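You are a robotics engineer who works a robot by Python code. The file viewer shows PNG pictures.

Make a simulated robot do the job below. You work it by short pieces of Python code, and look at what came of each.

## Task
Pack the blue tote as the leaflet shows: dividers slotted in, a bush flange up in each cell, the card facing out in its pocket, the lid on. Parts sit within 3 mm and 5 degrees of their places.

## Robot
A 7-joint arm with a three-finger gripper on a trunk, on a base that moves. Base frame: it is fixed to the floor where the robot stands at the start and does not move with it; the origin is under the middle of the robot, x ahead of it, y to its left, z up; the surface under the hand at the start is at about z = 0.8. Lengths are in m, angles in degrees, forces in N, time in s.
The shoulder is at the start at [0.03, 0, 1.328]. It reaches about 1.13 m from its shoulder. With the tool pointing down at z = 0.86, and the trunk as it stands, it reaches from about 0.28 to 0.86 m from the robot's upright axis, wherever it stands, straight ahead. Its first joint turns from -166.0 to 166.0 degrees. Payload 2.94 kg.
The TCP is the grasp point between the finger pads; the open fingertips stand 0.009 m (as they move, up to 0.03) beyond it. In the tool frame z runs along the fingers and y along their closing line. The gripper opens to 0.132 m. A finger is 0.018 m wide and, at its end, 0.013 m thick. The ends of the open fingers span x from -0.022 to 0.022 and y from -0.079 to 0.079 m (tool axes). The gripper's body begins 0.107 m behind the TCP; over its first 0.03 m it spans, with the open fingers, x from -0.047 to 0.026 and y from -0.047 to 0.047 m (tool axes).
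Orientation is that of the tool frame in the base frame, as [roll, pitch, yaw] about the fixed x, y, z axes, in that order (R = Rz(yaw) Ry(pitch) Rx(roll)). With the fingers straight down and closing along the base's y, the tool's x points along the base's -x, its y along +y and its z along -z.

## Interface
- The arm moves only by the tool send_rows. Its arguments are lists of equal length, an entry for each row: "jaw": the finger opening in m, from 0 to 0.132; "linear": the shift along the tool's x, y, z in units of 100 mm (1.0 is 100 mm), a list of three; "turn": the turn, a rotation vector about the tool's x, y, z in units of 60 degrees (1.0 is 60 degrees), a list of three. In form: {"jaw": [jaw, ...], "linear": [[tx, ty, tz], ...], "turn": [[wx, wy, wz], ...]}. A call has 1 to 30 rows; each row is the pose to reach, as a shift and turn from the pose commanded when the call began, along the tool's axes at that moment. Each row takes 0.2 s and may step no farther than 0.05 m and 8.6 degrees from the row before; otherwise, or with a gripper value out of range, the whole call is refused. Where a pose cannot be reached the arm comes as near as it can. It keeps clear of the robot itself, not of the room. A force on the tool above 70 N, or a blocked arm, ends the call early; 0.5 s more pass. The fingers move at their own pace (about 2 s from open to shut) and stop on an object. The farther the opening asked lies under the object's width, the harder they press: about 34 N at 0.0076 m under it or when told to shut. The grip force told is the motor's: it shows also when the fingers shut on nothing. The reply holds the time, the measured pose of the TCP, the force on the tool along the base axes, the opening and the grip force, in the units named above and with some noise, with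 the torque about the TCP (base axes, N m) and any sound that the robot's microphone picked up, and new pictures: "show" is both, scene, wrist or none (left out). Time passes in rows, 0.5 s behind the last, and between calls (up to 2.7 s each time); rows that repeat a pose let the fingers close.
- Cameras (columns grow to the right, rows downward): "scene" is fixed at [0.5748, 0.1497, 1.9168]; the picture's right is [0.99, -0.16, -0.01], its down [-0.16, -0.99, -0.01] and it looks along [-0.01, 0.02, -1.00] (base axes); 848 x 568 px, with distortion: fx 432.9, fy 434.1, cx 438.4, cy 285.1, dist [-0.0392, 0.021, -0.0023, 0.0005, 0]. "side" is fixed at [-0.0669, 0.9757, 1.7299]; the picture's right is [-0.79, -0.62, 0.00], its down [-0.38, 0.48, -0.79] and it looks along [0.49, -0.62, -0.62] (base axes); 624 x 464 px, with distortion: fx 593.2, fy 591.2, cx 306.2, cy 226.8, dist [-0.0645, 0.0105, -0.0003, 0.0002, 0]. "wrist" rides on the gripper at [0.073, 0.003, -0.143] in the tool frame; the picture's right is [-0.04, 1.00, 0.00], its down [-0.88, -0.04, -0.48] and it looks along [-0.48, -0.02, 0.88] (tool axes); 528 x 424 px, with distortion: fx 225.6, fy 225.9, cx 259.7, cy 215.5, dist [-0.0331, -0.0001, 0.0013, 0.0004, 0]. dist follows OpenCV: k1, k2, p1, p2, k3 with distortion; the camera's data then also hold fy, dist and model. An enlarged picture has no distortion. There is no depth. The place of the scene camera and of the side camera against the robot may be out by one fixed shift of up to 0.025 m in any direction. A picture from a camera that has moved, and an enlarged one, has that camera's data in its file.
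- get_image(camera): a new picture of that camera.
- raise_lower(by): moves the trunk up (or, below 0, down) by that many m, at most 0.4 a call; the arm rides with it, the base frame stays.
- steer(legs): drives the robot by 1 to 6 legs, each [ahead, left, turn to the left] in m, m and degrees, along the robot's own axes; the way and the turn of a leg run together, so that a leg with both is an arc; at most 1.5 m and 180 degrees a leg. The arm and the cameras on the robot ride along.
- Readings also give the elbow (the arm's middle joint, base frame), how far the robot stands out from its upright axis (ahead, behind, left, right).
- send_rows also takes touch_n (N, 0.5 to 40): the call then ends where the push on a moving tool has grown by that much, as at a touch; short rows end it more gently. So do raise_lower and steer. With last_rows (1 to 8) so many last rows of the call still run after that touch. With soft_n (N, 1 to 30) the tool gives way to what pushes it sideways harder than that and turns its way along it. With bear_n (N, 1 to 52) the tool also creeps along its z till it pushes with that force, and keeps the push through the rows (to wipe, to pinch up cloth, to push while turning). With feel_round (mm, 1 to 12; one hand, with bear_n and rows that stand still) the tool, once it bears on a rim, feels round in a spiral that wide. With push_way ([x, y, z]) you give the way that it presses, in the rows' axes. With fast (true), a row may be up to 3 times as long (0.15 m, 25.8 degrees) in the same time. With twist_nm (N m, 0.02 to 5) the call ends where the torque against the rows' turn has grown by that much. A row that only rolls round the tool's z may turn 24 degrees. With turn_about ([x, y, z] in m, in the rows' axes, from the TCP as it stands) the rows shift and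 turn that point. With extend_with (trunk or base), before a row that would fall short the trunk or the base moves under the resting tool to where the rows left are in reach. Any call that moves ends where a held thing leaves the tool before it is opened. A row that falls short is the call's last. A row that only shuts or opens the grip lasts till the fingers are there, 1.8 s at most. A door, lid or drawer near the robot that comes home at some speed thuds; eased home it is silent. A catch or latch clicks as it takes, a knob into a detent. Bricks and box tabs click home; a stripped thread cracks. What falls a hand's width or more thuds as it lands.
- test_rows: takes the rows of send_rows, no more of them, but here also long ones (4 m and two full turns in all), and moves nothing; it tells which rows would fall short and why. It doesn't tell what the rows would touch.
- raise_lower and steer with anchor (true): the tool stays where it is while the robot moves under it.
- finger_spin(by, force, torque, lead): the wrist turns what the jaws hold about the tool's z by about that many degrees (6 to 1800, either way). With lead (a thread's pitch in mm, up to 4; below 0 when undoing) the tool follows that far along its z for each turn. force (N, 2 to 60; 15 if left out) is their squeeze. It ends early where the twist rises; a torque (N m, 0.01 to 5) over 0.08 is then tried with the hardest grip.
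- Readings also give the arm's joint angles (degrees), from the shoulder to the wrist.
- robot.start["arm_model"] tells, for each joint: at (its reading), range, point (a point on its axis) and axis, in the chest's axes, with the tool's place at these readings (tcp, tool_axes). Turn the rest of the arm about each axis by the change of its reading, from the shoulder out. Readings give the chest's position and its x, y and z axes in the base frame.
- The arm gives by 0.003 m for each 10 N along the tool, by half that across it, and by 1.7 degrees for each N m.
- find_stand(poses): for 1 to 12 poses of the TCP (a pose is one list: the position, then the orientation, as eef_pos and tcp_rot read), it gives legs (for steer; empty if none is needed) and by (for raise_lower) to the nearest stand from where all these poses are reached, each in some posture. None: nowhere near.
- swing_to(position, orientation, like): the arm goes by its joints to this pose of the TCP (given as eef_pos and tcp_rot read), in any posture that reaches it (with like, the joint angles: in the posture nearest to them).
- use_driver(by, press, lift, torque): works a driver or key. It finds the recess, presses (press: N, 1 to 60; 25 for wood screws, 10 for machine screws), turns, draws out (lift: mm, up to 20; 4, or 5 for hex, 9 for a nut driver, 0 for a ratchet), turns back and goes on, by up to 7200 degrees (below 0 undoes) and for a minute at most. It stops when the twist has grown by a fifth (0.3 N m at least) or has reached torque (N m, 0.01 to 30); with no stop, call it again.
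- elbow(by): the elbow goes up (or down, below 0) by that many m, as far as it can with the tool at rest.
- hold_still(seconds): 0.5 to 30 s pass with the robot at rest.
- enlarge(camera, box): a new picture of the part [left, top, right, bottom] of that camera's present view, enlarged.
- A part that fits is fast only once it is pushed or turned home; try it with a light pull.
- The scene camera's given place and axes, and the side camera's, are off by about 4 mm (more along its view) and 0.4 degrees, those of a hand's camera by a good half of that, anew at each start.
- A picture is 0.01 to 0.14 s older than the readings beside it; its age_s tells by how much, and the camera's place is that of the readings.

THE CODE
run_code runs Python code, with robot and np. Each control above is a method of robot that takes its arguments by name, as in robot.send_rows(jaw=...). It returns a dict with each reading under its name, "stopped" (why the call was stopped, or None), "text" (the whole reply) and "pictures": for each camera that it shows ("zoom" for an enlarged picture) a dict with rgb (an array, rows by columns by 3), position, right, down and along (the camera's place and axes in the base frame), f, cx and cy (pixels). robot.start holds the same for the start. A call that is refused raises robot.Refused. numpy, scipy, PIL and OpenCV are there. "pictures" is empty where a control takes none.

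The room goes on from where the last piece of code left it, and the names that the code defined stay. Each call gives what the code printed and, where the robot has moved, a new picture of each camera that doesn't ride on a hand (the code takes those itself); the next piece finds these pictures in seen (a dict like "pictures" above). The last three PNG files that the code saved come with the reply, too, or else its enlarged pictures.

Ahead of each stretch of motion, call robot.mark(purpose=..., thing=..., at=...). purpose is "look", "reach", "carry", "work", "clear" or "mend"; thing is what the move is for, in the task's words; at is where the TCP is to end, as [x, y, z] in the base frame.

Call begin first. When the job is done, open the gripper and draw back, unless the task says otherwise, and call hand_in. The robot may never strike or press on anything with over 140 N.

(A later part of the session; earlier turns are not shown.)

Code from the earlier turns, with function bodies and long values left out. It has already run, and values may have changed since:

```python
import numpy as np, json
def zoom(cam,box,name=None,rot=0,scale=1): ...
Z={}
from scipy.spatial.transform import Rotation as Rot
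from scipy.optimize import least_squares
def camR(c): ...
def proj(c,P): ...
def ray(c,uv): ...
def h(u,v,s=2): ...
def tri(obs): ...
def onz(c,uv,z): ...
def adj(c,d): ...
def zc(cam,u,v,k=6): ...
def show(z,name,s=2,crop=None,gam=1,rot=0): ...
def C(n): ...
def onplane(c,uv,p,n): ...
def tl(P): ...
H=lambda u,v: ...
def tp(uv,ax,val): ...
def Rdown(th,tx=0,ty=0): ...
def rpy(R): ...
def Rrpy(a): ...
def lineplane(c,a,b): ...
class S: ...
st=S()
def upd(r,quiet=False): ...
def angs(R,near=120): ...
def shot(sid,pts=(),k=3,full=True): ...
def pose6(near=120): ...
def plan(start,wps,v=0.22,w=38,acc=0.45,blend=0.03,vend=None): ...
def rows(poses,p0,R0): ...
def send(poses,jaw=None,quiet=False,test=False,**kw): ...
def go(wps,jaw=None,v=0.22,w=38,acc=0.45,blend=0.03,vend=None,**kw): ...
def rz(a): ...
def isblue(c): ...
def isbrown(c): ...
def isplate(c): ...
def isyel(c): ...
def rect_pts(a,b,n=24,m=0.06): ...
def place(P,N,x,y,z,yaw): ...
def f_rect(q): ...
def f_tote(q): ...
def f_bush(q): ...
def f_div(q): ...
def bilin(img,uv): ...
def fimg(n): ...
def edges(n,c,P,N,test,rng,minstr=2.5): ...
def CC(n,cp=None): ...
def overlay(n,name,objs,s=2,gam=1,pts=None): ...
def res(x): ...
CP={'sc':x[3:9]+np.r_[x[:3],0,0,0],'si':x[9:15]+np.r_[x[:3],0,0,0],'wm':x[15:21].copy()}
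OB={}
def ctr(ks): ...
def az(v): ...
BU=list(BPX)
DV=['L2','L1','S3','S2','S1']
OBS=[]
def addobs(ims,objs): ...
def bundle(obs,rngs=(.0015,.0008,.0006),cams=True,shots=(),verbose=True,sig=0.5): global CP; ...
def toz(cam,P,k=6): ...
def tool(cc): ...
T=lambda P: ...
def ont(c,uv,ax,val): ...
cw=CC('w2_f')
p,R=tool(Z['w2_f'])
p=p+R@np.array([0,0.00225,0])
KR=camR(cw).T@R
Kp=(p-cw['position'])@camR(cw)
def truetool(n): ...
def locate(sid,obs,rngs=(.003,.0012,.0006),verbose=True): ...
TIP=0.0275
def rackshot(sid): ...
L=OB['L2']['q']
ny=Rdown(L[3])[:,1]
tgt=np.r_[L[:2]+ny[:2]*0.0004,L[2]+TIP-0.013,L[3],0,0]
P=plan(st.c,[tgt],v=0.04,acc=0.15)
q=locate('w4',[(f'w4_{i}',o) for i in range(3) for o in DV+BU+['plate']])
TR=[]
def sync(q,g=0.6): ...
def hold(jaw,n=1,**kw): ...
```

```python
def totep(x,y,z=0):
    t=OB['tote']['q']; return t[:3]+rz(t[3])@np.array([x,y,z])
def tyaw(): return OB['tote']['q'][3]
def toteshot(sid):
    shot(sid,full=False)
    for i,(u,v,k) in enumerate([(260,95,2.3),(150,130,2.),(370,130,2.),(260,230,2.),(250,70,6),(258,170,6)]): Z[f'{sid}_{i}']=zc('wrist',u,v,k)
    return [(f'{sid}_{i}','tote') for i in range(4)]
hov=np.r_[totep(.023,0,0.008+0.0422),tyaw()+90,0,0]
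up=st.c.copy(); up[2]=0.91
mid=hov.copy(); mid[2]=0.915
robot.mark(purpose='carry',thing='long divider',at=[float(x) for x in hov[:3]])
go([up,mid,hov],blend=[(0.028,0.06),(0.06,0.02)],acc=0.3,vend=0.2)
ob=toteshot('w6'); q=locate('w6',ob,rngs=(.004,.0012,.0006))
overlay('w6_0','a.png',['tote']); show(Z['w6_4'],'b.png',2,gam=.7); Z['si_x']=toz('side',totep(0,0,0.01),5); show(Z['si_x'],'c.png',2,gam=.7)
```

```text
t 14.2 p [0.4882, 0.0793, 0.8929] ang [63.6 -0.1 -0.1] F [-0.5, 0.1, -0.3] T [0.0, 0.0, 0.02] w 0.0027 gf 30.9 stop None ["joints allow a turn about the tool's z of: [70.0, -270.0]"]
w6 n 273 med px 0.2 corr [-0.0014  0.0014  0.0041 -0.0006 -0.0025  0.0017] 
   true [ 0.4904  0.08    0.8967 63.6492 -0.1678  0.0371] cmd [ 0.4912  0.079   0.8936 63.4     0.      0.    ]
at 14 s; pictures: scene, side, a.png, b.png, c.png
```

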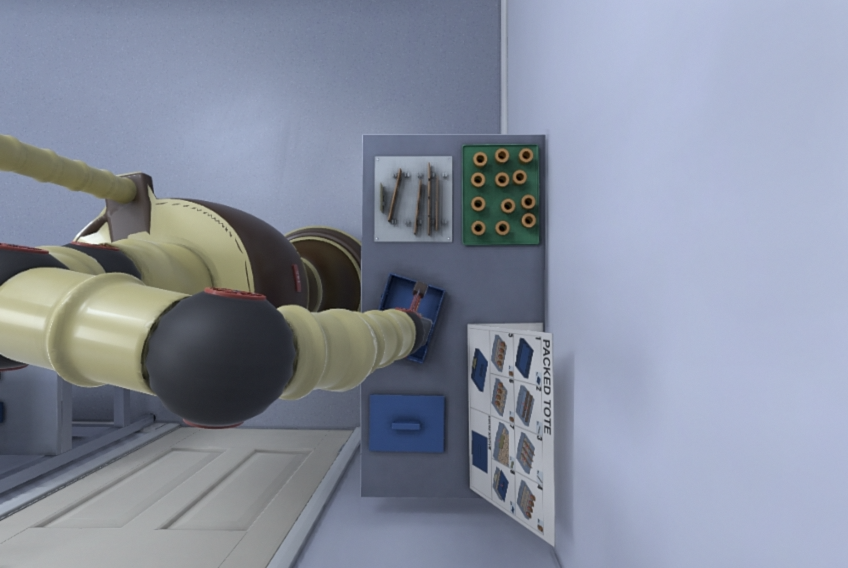

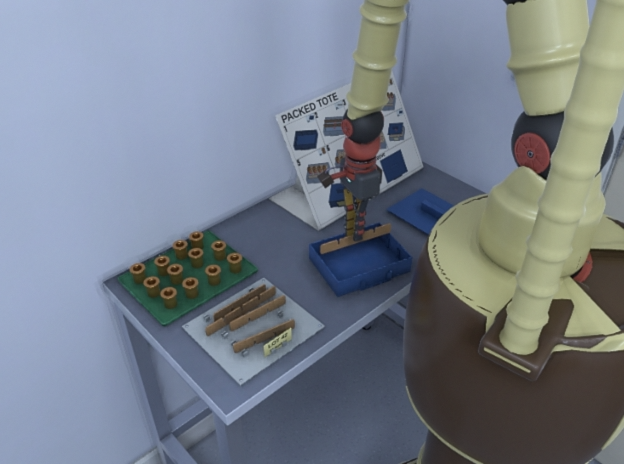

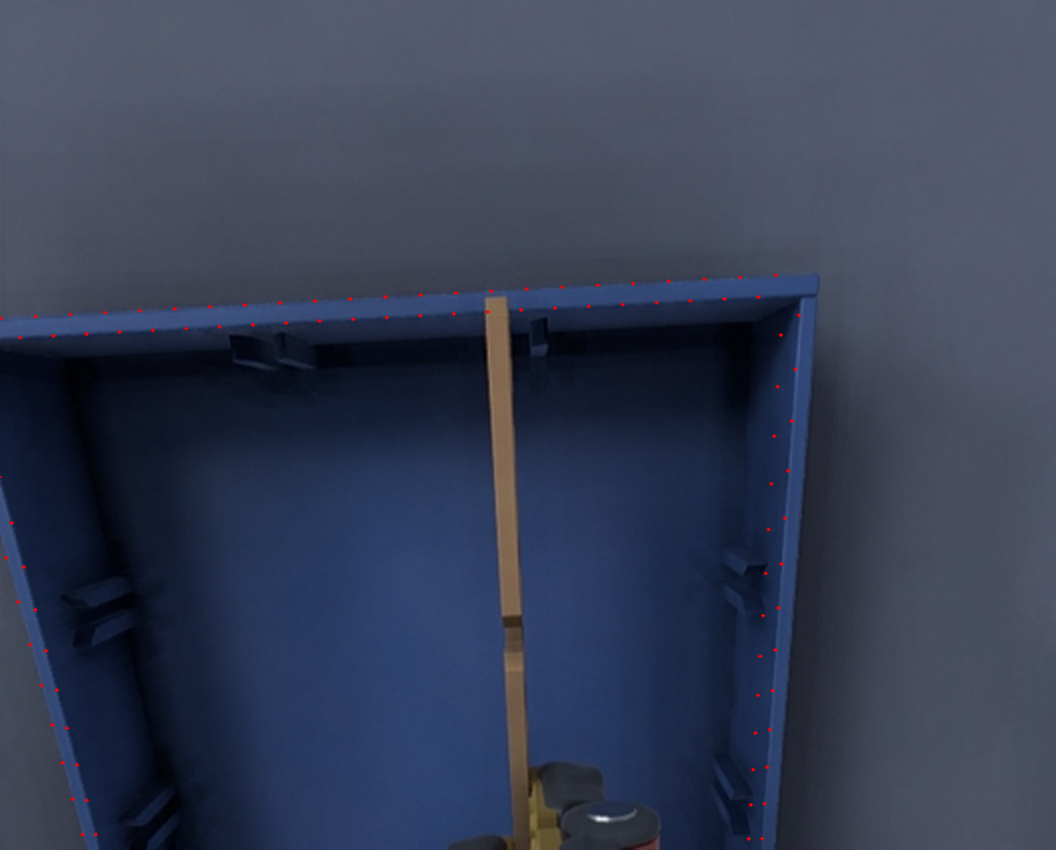

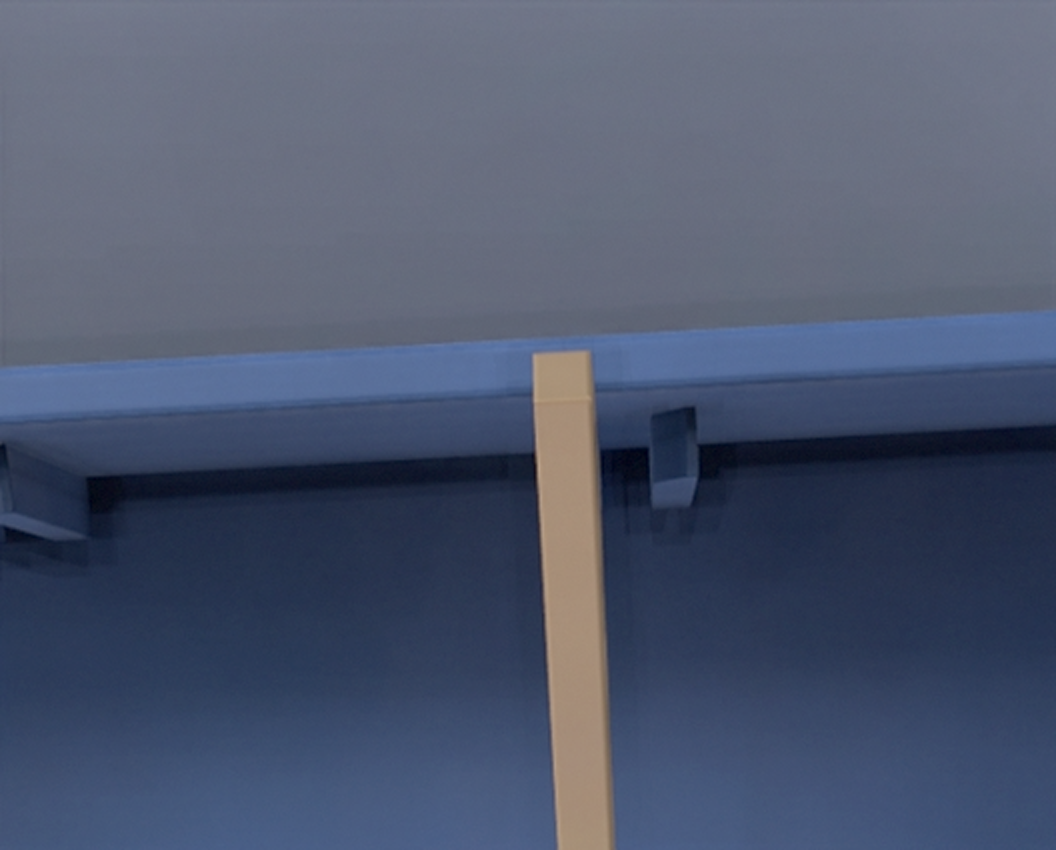

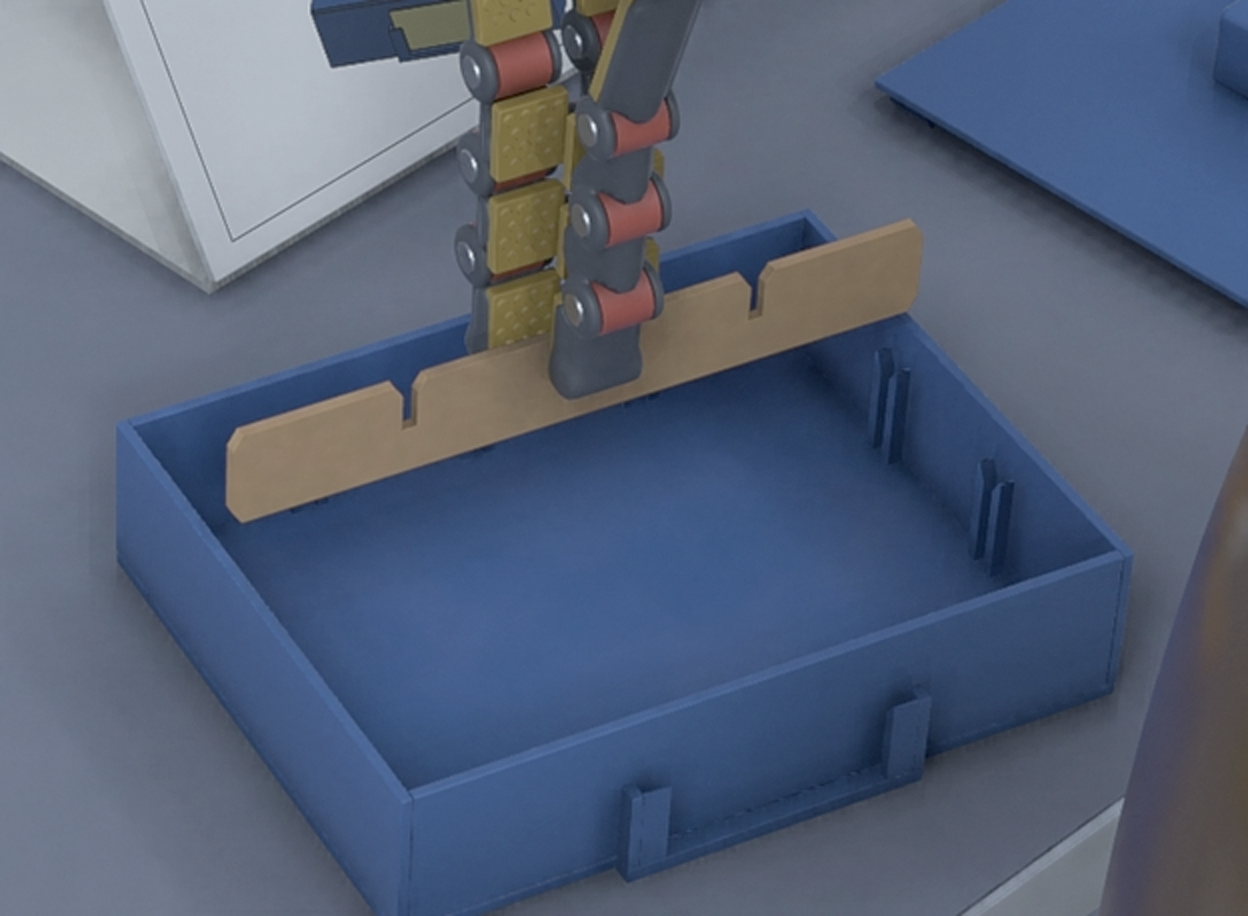

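```python
def sil_edges(n,c,P,N,chan,rng,tin,tout):
    img=fimg(n); Hh,Ww=img.shape[:2]
    depth=(P-c['position'])@c['along']; uv=proj(c,P); T=np.cross(N,[0,0,1.])
    t=proj(c,P+T*1e-4)-uv; t/=np.linalg.norm(t,axis=1)[:,None]+1e-12; nn=np.c_[t[:,1],-t[:,0]]
    nn*=np.sign(np.sum(nn*(proj(c,P+N*1e-4)-uv),1))[:,None]
    ok=(depth>0.03)&(uv[:,0]>4)&(uv[:,0]<Ww-5)&(uv[:,1]>4)&(uv[:,1]<Hh-5)&(np.sum(N*(c['position']-P),1)<0)
    idx=np.where(ok)[0]
    if len(idx)==0: return idx,np.zeros((0,2)),np.zeros((0,2))
    uv,t,nn=uv[idx],t[idx],nn[idx]; R=max(2.0,rng*c['f']/np.median(depth[idx])); s=np.arange(-R-2,R+2.01,0.5)
    prof=np.mean([bilin(img,uv[:,None]+nn[:,None]*s[None,:,None]+t[:,None]*k) for k in(-2,0,2)],0)
    v=chan(prof); g=v[:,:-4]-v[:,4:]; j=np.argmax(g,1); e=uv+nn*s[2:-2][j][:,None]
    good=tin(bilin(img,e-nn*2.5))&tout(bilin(img,e+nn*3))
    return idx[good],e[good],nn[good]
blu=lambda a:(a[...,2]-a[...,0])/(a.sum(-1)+30); red=lambda a:(a[...,0]-a[...,1])
def coarse(n,c,o,rng):
    P,N=OB[o]['f'](OB[o]['q'])
    if o in('tote','lid'): i,e,nn=sil_edges(n,c,P[:96],N[:96],blu,rng,isblue,lambda a:~isblue(a)&(a[:,2]>a[:,0]))
    elif o=='plate': i,e,nn=sil_edges(n,c,P,N,lambda a:a.sum(-1),rng,isplate,lambda a:~isplate(a)&(a[:,2]>a[:,0]))
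    else: i,e,nn=sil_edges(n,c,P,N,red,rng,isbrown,lambda a:~isbrown(a))
    return P,i,e,nn
def locate(sid,obs,rngs=(-.007,-.003,.0008,.0006),verbose=True):
    CP[sid]=np.zeros(6)
    for rng in rngs:
        M=[]
        for n,o in obs:
            if rng<0: P,i,e,nn=coarse(n,CC(n),o,-rng)
            else: P,N=OB[o]['f'](OB[o]['q']); i,e,nn=edges(n,CC(n),P,N,OB[o]['test'],rng)
            if len(i)>=4: M.append((n,P[i],e,nn))
        ns={m[0] for m in M}; sg=0.4 if rng>0 else 1.5
        def fun(x):
            cp=dict(CP); cp[sid]=x; cs={n:CC(n,cp) for n in ns}
            return np.r_[np.concatenate([np.sum((proj(cs[n],P)-e)*nn,1) for n,P,e,nn in M])/sg,x[:3]/.003,x[3:]/.003]
        s=least_squares(fun,CP[sid],loss='cauchy' if rng>0 else 'soft_l1',x_scale=1e-3); CP[sid]=s.x
    p,R=truetool(obs[0][0]); q=np.r_[p,angs(R,st.c[3])]
    if verbose: print(sid,'n',len(s.fun),'med px',round(float(np.median(np.abs(s.fun)))*.4,2),'corr',s.x,'\n   true',q,'cmd',st.c)
    return q
q=locate('w6',ob)
overlay('w6_0','a.png',['tote']); overlay('w6_3','b.png',['tote'])
p,R=truetool('w6_4'); cw=CC('w6_4'); T=lambda P:(P-p)@R*1000
print('end lower chamfer',ont(cw,h(562,352),2,15.7+4),'top',ont(cw,h(563,400),2,15.7),ont(cw,h(585,845),2,15.7))
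cw=CC('w6_0'); print('notch',ont(cw,h(512,616),2,15.7),ont(cw,h(515,668),2,15.7),ont(cw,h(520,845),2,15.7))
TL=lambda P:(P-OB['tote']['q'][:3])@rz(tyaw())*1000
cs=CC('si_x')
for uv in [(240,429),(227,448),(229,503),(243,522),(910,221),(921,236),(920,296),(908,313)]:
    P=onplane(cs,h(*uv),p-R[:,1]*.0015,R[:,1]); print(uv,T(P),TL(P))
cw=CC('w6_4'); print('rib',[TL(onz(cw,h(*uv),0.8434+dz)) for uv,dz in [((695,407),-.008),((651,418),-.013),((650,480),-.013),((697,477),-.008)]])
```

```text
w6 n 296 med px 0.18 corr [-0.0019  0.0028 -0.0001 -0.0017  0.0023  0.0023] 
   true [ 0.4893  0.0812  0.8928 63.6815  0.0479 -0.1426] cmd [ 0.4912  0.079   0.8936 63.4     0.      0.    ]
end lower chamfer [89.6518  0.428  19.7   ] top [87.181   0.4252 15.7   ] [66.5717  0.2967 15.7   ]
notch [48.4296  0.2121 15.7   ] [40.6117  0.2318 15.7   ] [10.9144 -0.5903 15.7   ]
(240, 429) [88.0663 -1.5    12.6588] [18.4113 89.132  36.4836]
(227, 448) [91.3089 -1.5    17.0322] [18.3918 92.3636 32.1022]
(229, 503) [90.6706 -1.5    33.5923] [18.3813 91.684  15.5437]
(243, 522) [87.0363 -1.5    40.684 ] [18.3933 88.0322  8.4611]
(910, 221) [-88.8668  -1.5     14.5833] [ 19.2791 -87.8033  34.9996]
(921, 236) [-92.4511  -1.5     20.3137] [ 19.292  -91.4018  29.2781]
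(920, 296) [-93.9462  -1.5     38.9903] [ 19.284  -92.9434  10.6053]
(908, 313) [-90.9785  -1.5     43.129 ] [ 19.266  -89.9861   6.4593]
rib [array([27.9855, 91.1796, -8.0204]), array([ 25.1317,  91.1275, -13.0204]), array([ 24.9095,  87.6352, -13.0204]), array([27.978 , 87.3296, -8.0204])]
at 14 s; pictures: a.png, b.png
```

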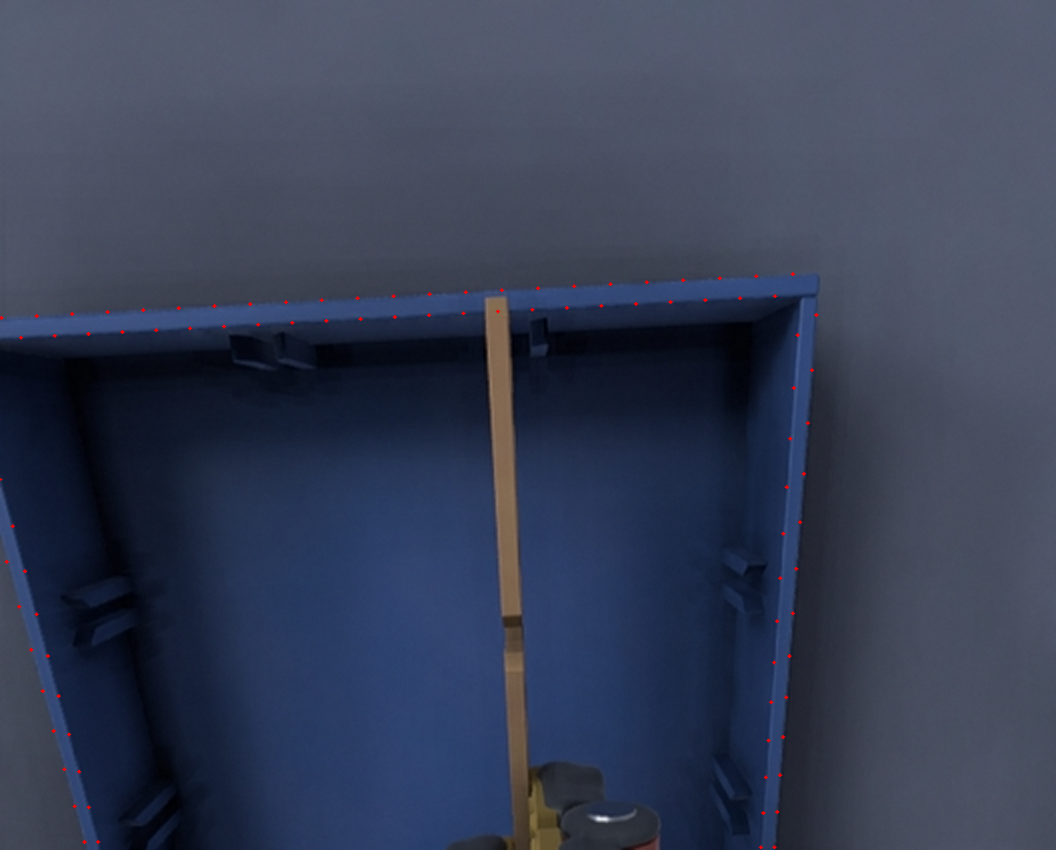

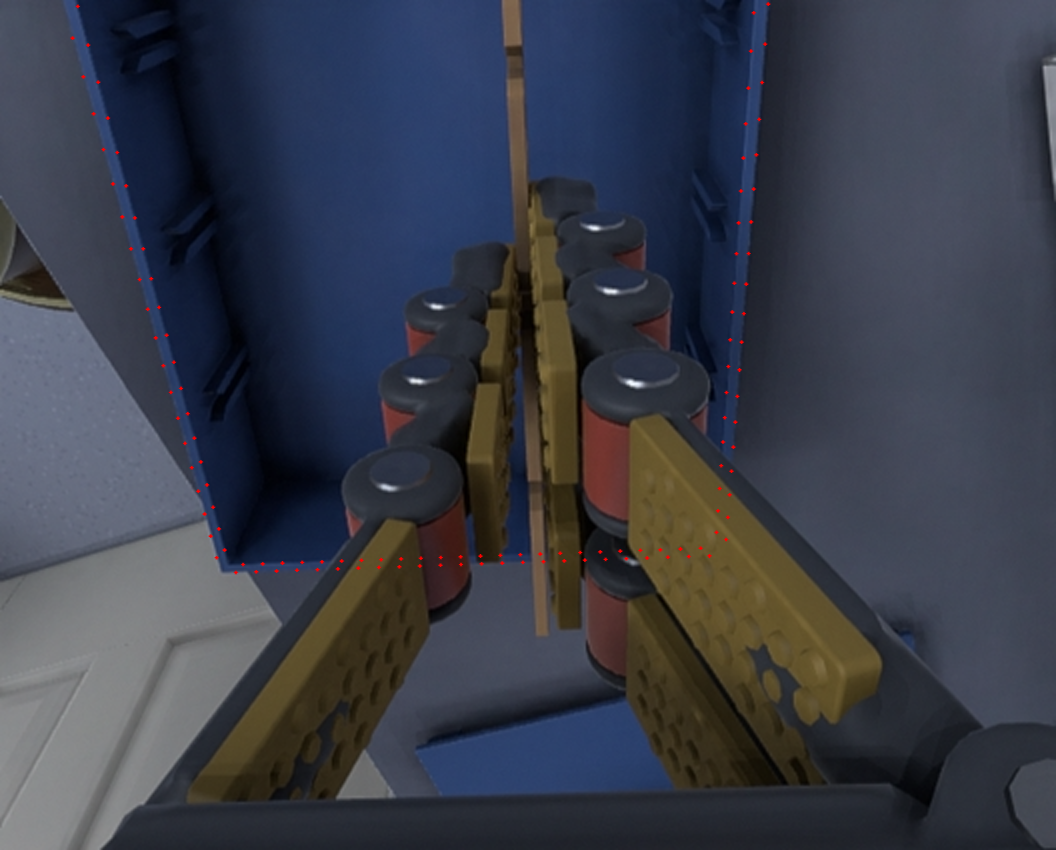

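```python
Z['w6_far']=zc('wrist',264,255,6)
def centerline(n,x0,x1,z,m=60):
    """brightness along the held divider's top edge, against tool x"""
    p,R=truetool(n); xs=np.linspace(x0,x1,m); return xs,bilin(fimg(n),proj(CC(n),p+np.c_[xs,0*xs,0*xs+z]/1000@R.T))
show(Z['w6_far'],'a.png',2); show(Z['w6_5'],'b.png',2)
cw=CC('w6_3'); p,R=truetool('w6_3')
print(ont(cw,h(535,482),2,15.7),ont(cw,h(542,635),2,15.7))
```

```text
[-43.5109  -0.3926  15.7   ] [-89.7971  -0.8206  15.7   ]
at 14 s; pictures: a.png, b.png
```

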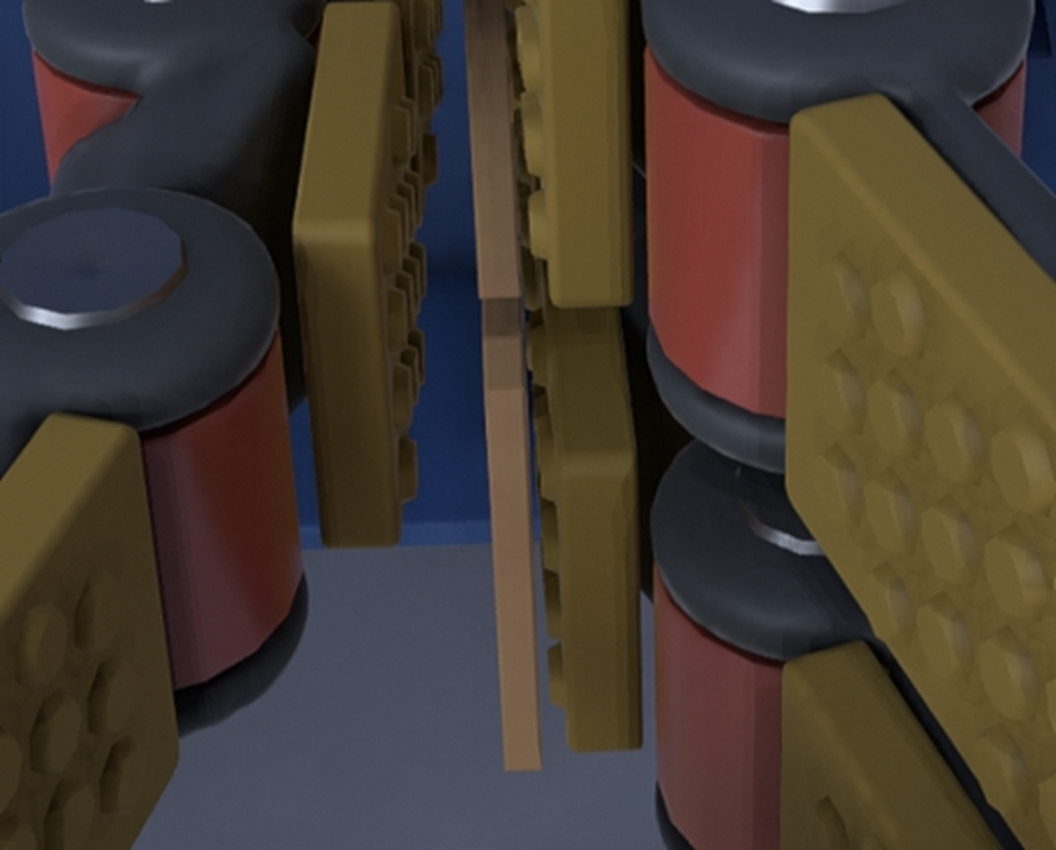

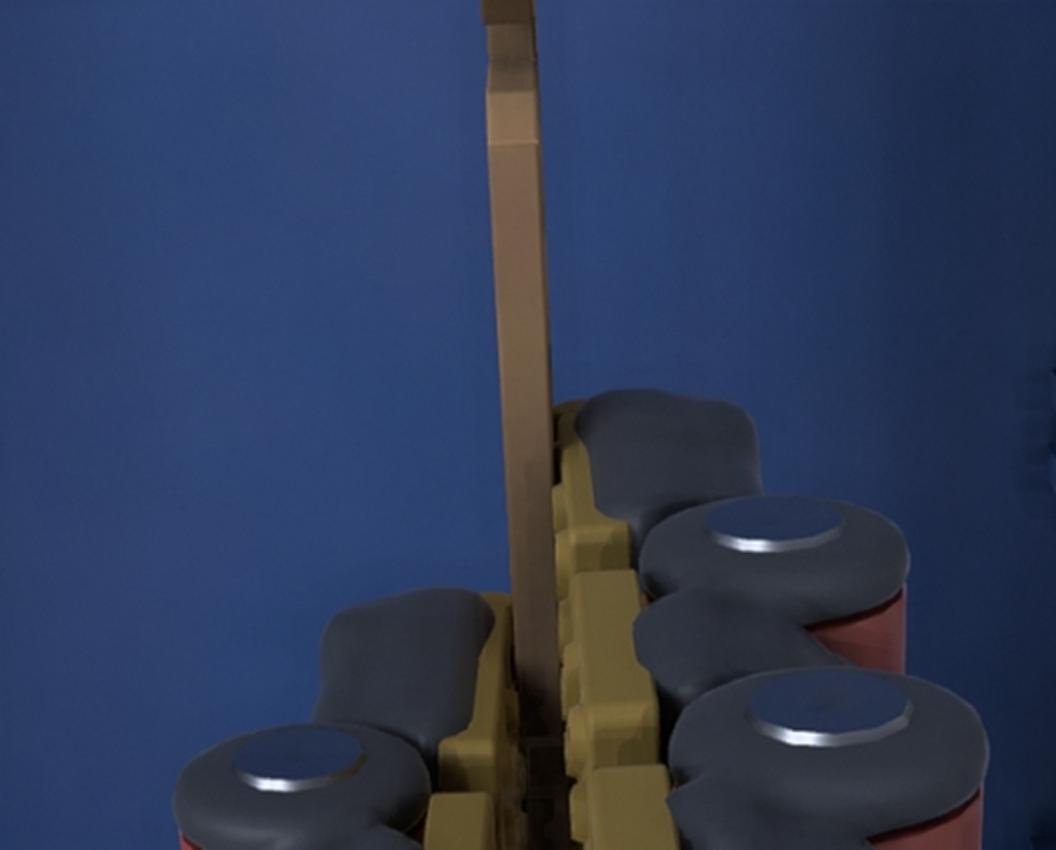

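```python
# align my tool frame with the pads' plane
Kp=Kp+KR@np.array([0,-0.0002,0]); KR=KR@Rot.from_euler('z',0.40,degrees=True).as_matrix()
p,R=truetool('w6_0'); q=np.r_[p,angs(R)]; print(q); sync(q,1.0)
def over(P,th,off,z): 
    """TCP pose that puts the held thing's centre (off: tool x,y) over P"""
    R=Rdown(th); return np.r_[(P-R@np.array([off[0],off[1],0]))[:2],z,th,0,0]
zf=OB['tote']['q'][2]-0.0395
a=over(totep(.023,0),tyaw()+90,(-.0014,0),zf+0.0422+0.043); b=a.copy(); b[2]=zf+0.0422-0.002
robot.mark(purpose='carry',thing='long divider',at=[float(x) for x in b[:3]])
go([a,b],v=0.024,w=10,acc=0.1,blend=0.002,touch_n=4)
ob=toteshot('w7'); q=locate('w7',ob); print(TL(q[:3]))
overlay('w7_0','a.png',['tote']); show(Z['w7_4'],'b.png',2,gam=.7); Z['si_x']=toz('side',totep(0,0,0.0),5); overlay('si_x','c.png',['tote'],gam=.7)
```

```text
[ 0.4891  0.0813  0.8928 63.2815  0.0469 -0.143 ]
t 16.2 p [0.4931, 0.0778, 0.8717] ang [63.7 -0.1 -0.1] F [0.1, -0.8, 0.0] T [0.0, 0.0, -0.04] w 0.0027 gf 30.6 stop stopped in row 7: the force on the tool changed by as much as was asked; the commanded pose now lies on the row's line, as far along as the tool got ["joints allow a turn about the tool's z of: [70.0, -270.0]", "stopped in row 7: the force on the tool changed by as much as was asked; the commanded pose now lies on the row's line, as far along as the tool got"]
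w7 n 270 med px 0.21 corr [-0.003   0.0031  0.0002 -0.0025  0.0018  0.0034] 
   true [ 0.4916  0.08    0.8706 63.3273 -0.1211 -0.1671] cmd [ 0.4931  0.0778  0.8717 63.7    -0.1    -0.1   ]
[22.9413  1.0954 27.1625]
at 16 s; pictures: scene, side, a.png, b.png, c.png
```

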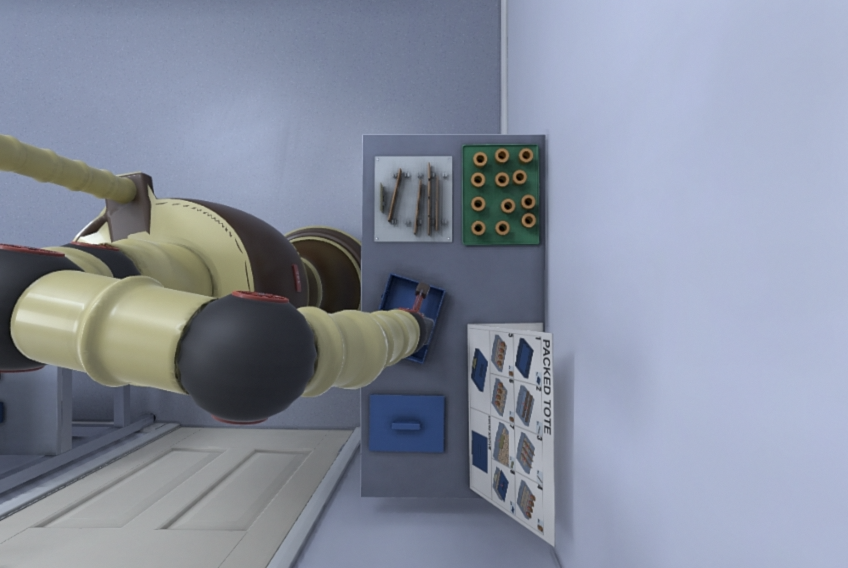

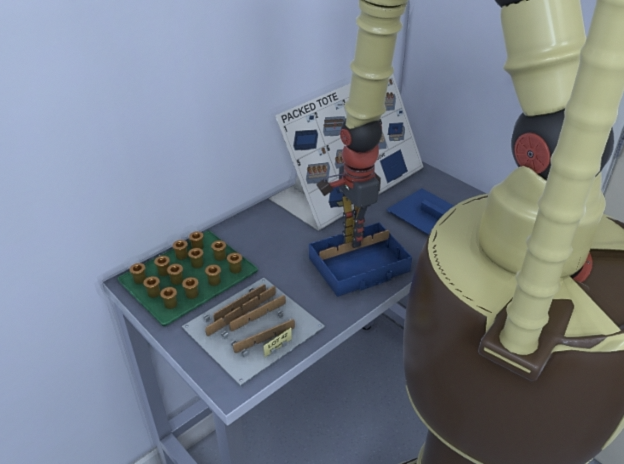

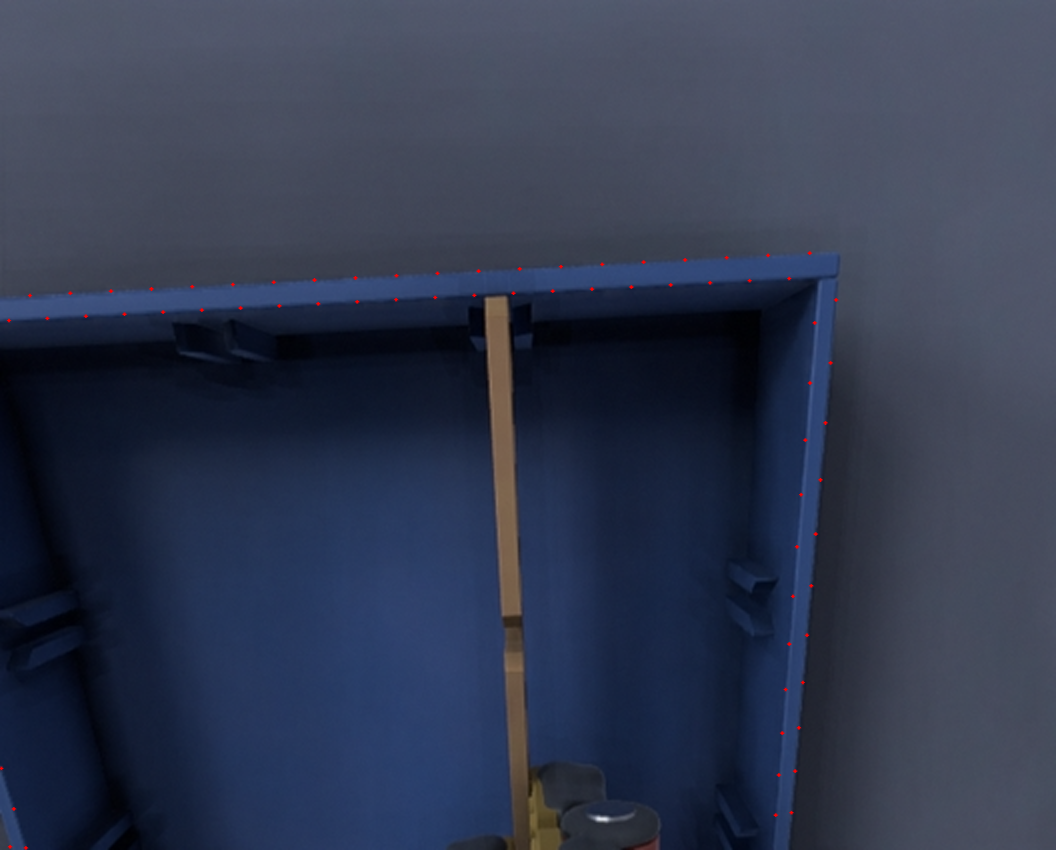

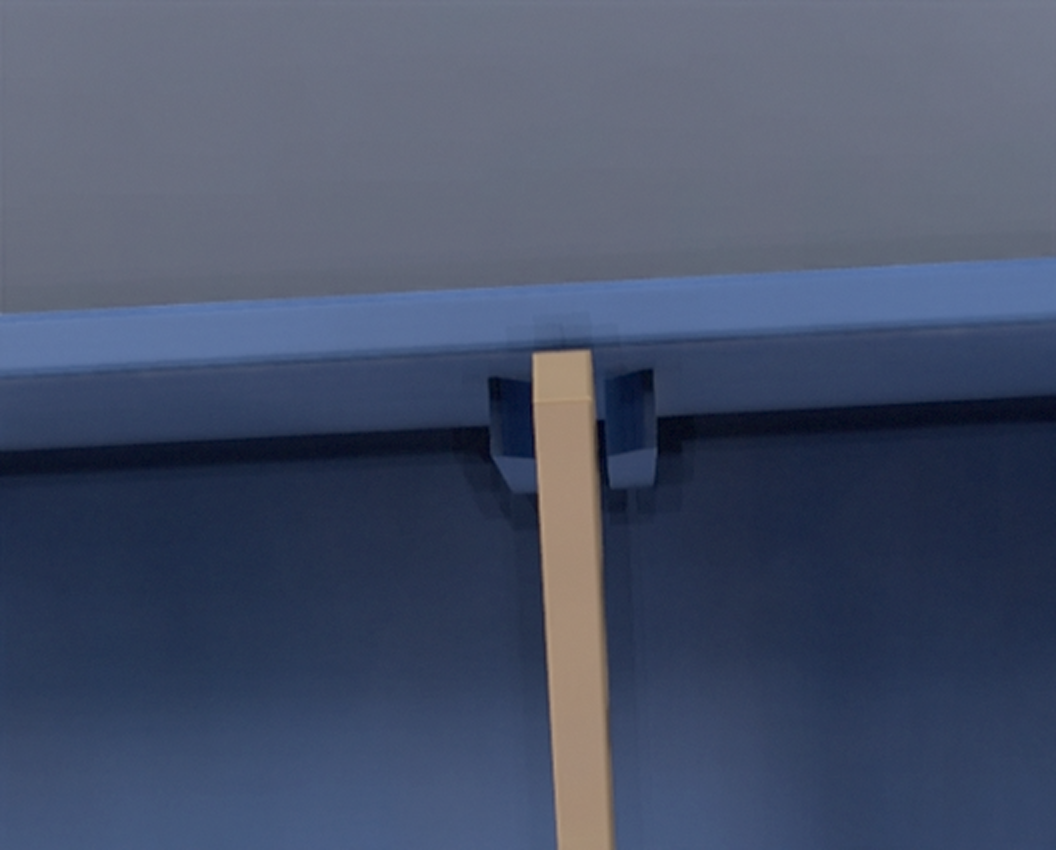

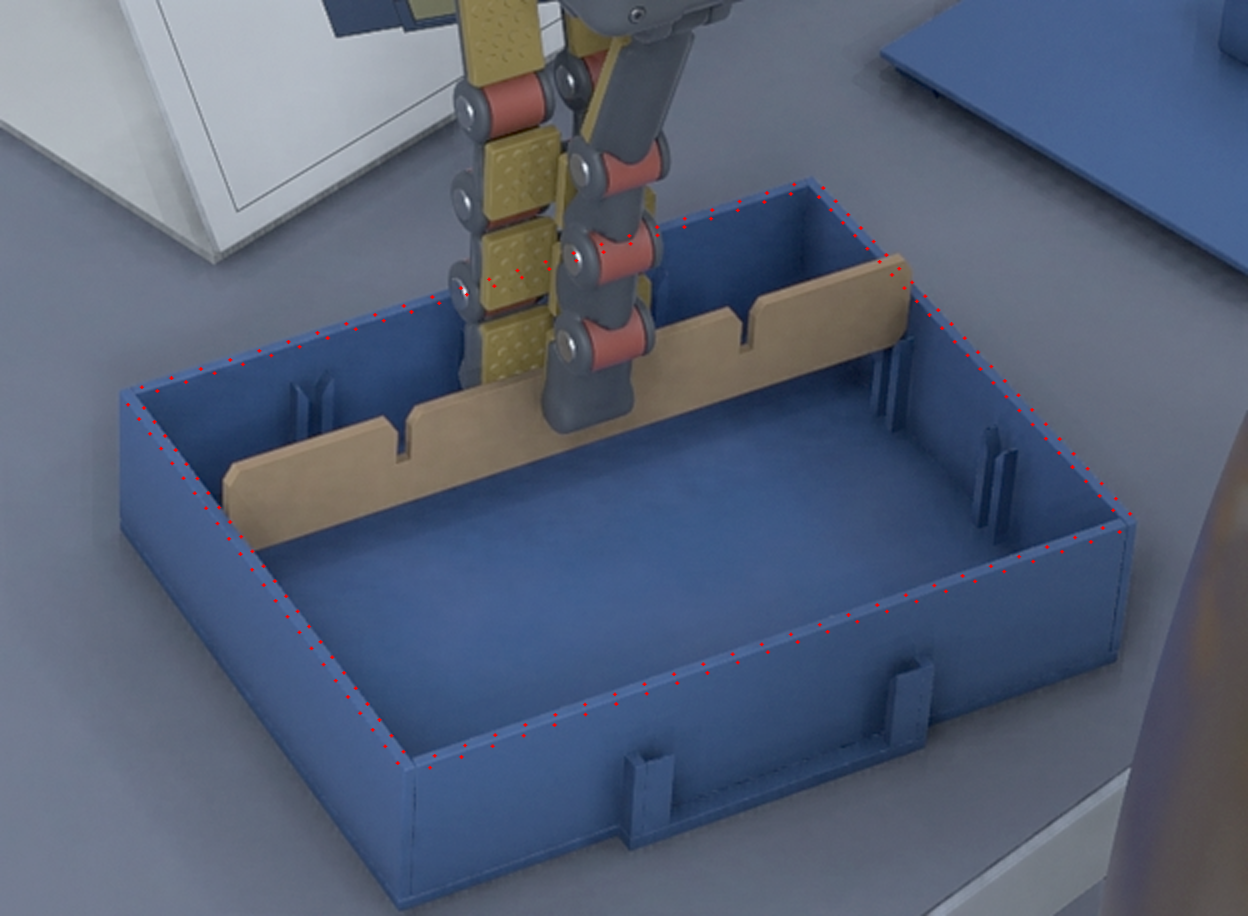

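```python
def fitpose(o,ims,idx=(0,1,3),rngs=(.0015,.0007),q0=None,store=False,verbose=True):
    q=np.array(OB[o]['q'] if q0 is None else q0,float); idx=list(idx)
    for rng in rngs:
        M=[]
        for n in ims:
            P,N=OB[o]['f'](q); i,e,nn=edges(n,CC(n),P,N,OB[o]['test'],rng)
            if len(i)>=4: M.append((CC(n),i,e,nn))
        def fun(x):
            qq=q.copy(); qq[idx]=x; P=OB[o]['f'](qq)[0]
            return np.concatenate([np.sum((proj(c,P[i])-e)*nn,1) for c,i,e,nn in M])/0.4
        s=least_squares(fun,q[idx],loss='cauchy',x_scale=[1e-3 if j!=3 else 1 for j in idx]); q[idx]=s.x
    if verbose: print(o,'n',len(s.fun),'med',round(float(np.median(np.abs(s.fun)))*.4,2),'q',q,'delta',(q-OB[o]['q'])[idx])
    if store: OB[o]['q']=q
    return q
fitpose('tote',['si_tote6']); fitpose('tote',['si_x'])
st.c=q.copy()
b=over(totep(.023,0),tyaw()+90,(-.0014,0),zf+0.0422-0.002)
go([b],v=0.024,w=10,acc=0.1,touch_n=7)
ob=toteshot('w8'); q=locate('w8',ob); print(TL(q[:3]))
show(Z['w8_4'],'b.png',2,gam=.7); Z['si_x']=toz('side',totep(0,0,0.0),5); overlay('si_x','c.png',['tote'],gam=.7); fitpose('tote',['si_x'])
```

```text
tote n 192 med 0.24 q [  0.4706   0.0893   0.8434 -26.6126   0.0718   0.0946   0.0028] delta [ 0.      0.     -0.0126]
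tote n 172 med 0.16 q [  0.4716   0.0887   0.8434 -26.6177   0.0718   0.0946   0.0028] delta [ 0.001  -0.0006 -0.0176]
t 18.0 p [0.4923, 0.0772, 0.8455] ang [63.7  0.   0. ] F [0.3, 0.0, 2.5] T [-0.27, 0.16, 0.02] w 0.0027 gf 30.5 stop None ["joints allow a turn about the tool's z of: [240.0, -260.0]"]
w8 n 250 med px 0.23 corr [-0.0022  0.004   0.0015 -0.0028  0.0021 -0.0006] 
   true [ 0.4915  0.08    0.8453 63.3104  0.0325 -0.0609] cmd [ 0.4918  0.0803  0.8441 63.4     0.      0.    ]
[22.8993  1.0413  1.8635]
tote n 176 med 0.15 q [  0.4716   0.0887   0.8434 -26.5919   0.0718   0.0946   0.0028] delta [ 0.001  -0.0006  0.0082]
at 18 s; pictures: scene, side, b.png, c.png
```

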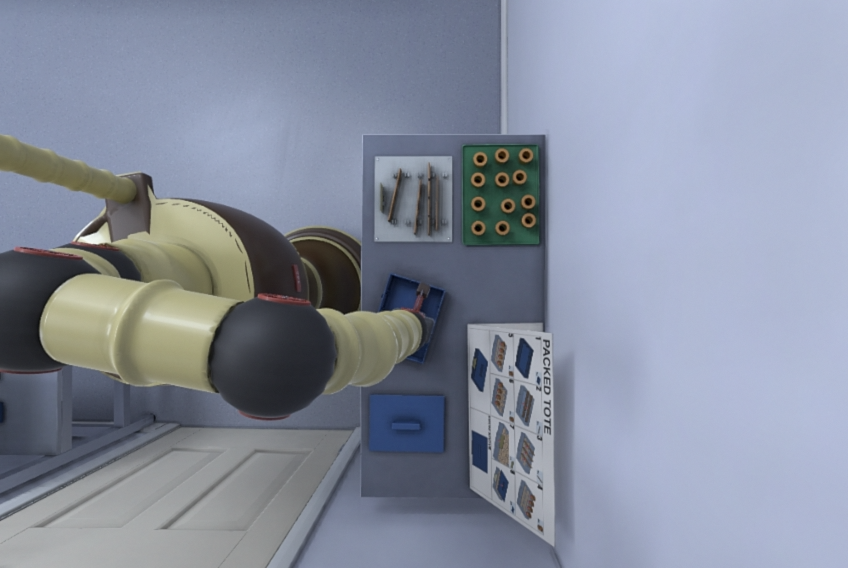

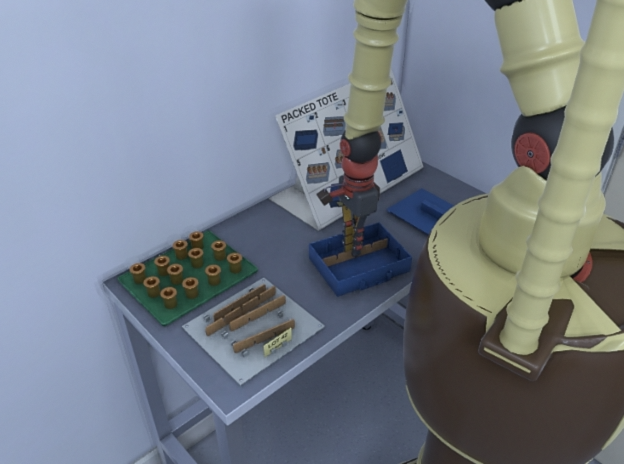

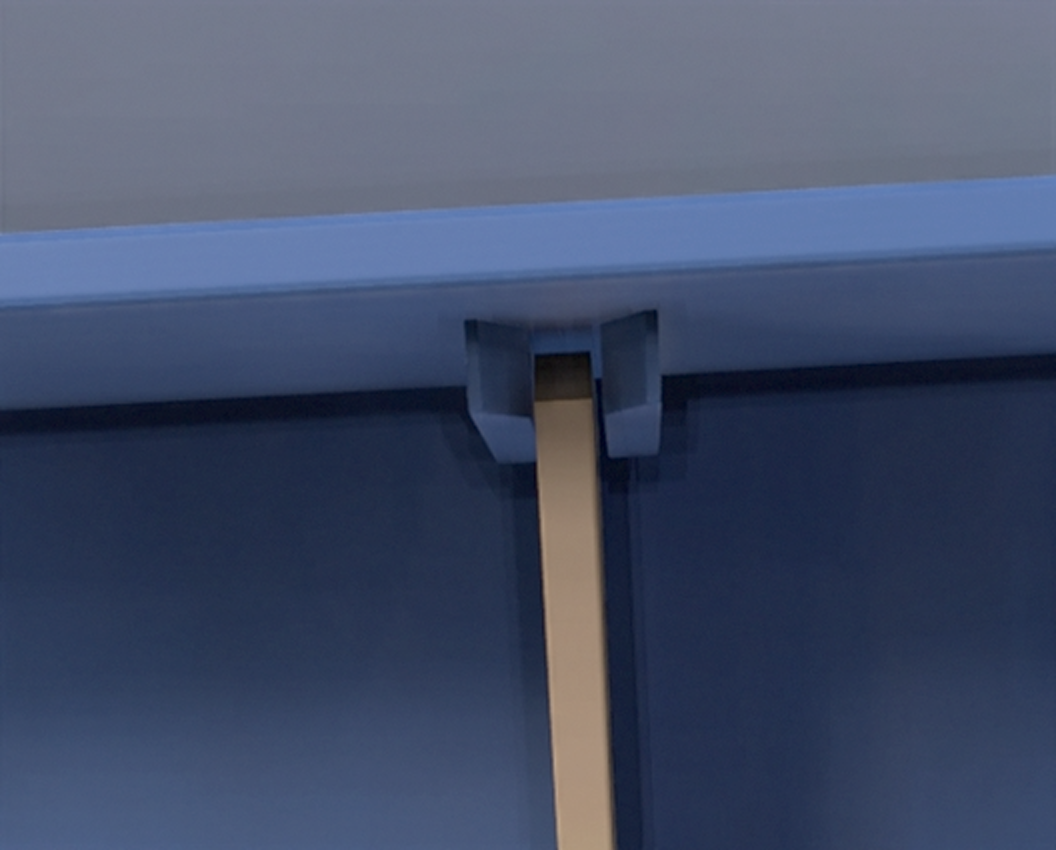

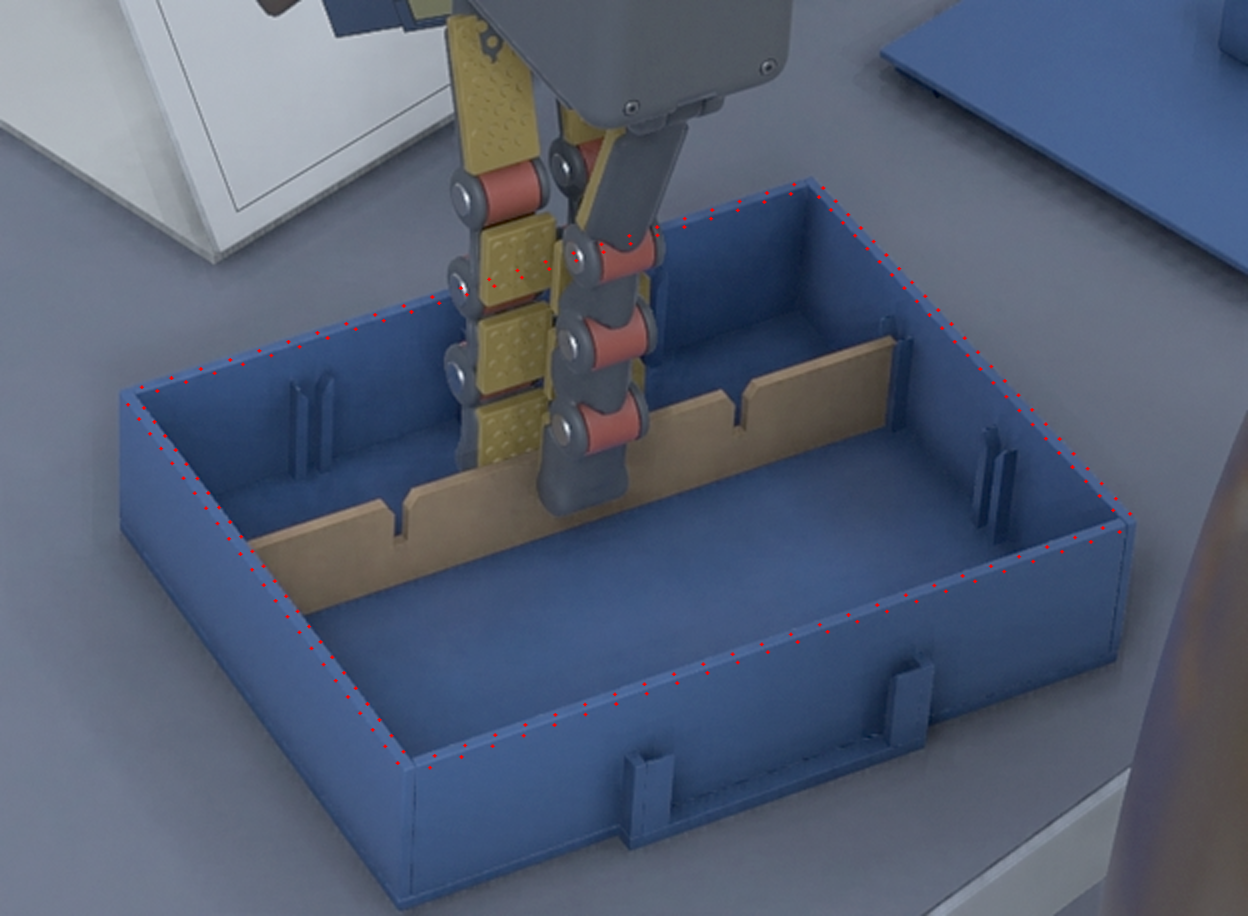

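```python
fitpose('tote',['si_x'],store=True); q=locate('w8',ob); sync(q,0.6)
zf=OB['tote']['q'][2]-0.0402
robot.mark(purpose='clear',thing='long divider',at=[float(st.c[0]),float(st.c[1]),0.89])
hold(0.008)
L=OB['L1']['q']; L[:2]-=rz(L[3])[:2,0]*0.0005
ny=Rdown(L[3])[:,1]
hov=np.r_[L[:2]-ny[:2]*0.0004,L[2]+TIP+0.006,L[3],0,0]
up=st.c.copy(); up[2]=0.90; mid=hov.copy(); mid[2]=0.90
robot.mark(purpose='reach',thing='second long divider',at=[float(x) for x in hov[:3]])
P=plan(st.c,[up,mid,hov],blend=[(0.02,0.06),(0.06,0.018)],acc=0.35,vend=0.15)
send(np.vstack([P,hov]))
DV.remove('L2')
def rackloc(sid,skip=()):
    rackshot(sid); ob=[(f'{sid}_{i}',o) for i in range(3) for o in DV+BU+['plate'] if o not in skip]
    return locate(sid,ob,rngs=(-.004,-.002,.0008,.0006))
q=rackloc('w9'); print('L1 in tool',(L[:3]-q[:3])@Rdown(*q[3:])*1000)
overlay('w9_0','a.png',DV+BU+['plate']); show(Z['w9_3'],'b.png',2)
Z['sc_x']=toz('scene',totep(0,0,0.0),6); overlay('sc_x','c.png',['tote'],gam=.7)
```

```text
tote n 176 med 0.15 q [  0.4716   0.0887   0.8434 -26.5919   0.0718   0.0946   0.0028] delta [ 0.001  -0.0006  0.0082]
w8 n 250 med px 0.23 corr [-0.0012  0.0034  0.0015 -0.0028  0.002  -0.0005] 
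   true [ 0.4926  0.0794  0.8453 63.3188  0.0307 -0.0593] cmd [ 0.4918  0.0803  0.8441 63.4     0.      0.    ]
t 18.8 p [0.4916, 0.0774, 0.8445] ang [63.7  0.3  0.3] F [0.7, 0.1, 0.5] T [0.01, 0.04, -0.02] w 0.0077 gf 0.1 stop None ['mean force: [-0.12, -0.06, 1.34]', "joints allow a turn about the tool's z of: [240.0, -260.0]"]
t 23.0 p [0.5729, 0.3727, 0.8646] ang [80.8 -0.1  0.3] F [-0.1, -0.2, 0.3] T [-0.01, 0.01, -0.02] w 0.0077 gf 0.2 stop None ["joints allow a turn about the tool's z of: [50.0, -280.0]"]
w9 n 371 med px 0.13 corr [-0.0009  0.0009  0.0014 -0.0035 -0.0012  0.0008] 
   true [ 0.5743  0.3733  0.8651 80.3455  0.0585  0.4329] cmd [ 0.5744  0.3738  0.8634 80.211   0.      0.    ]
L1 in tool [ 0.2227  0.4351 35.1636]
at 23 s; pictures: scene, side, a.png, b.png, c.png
```

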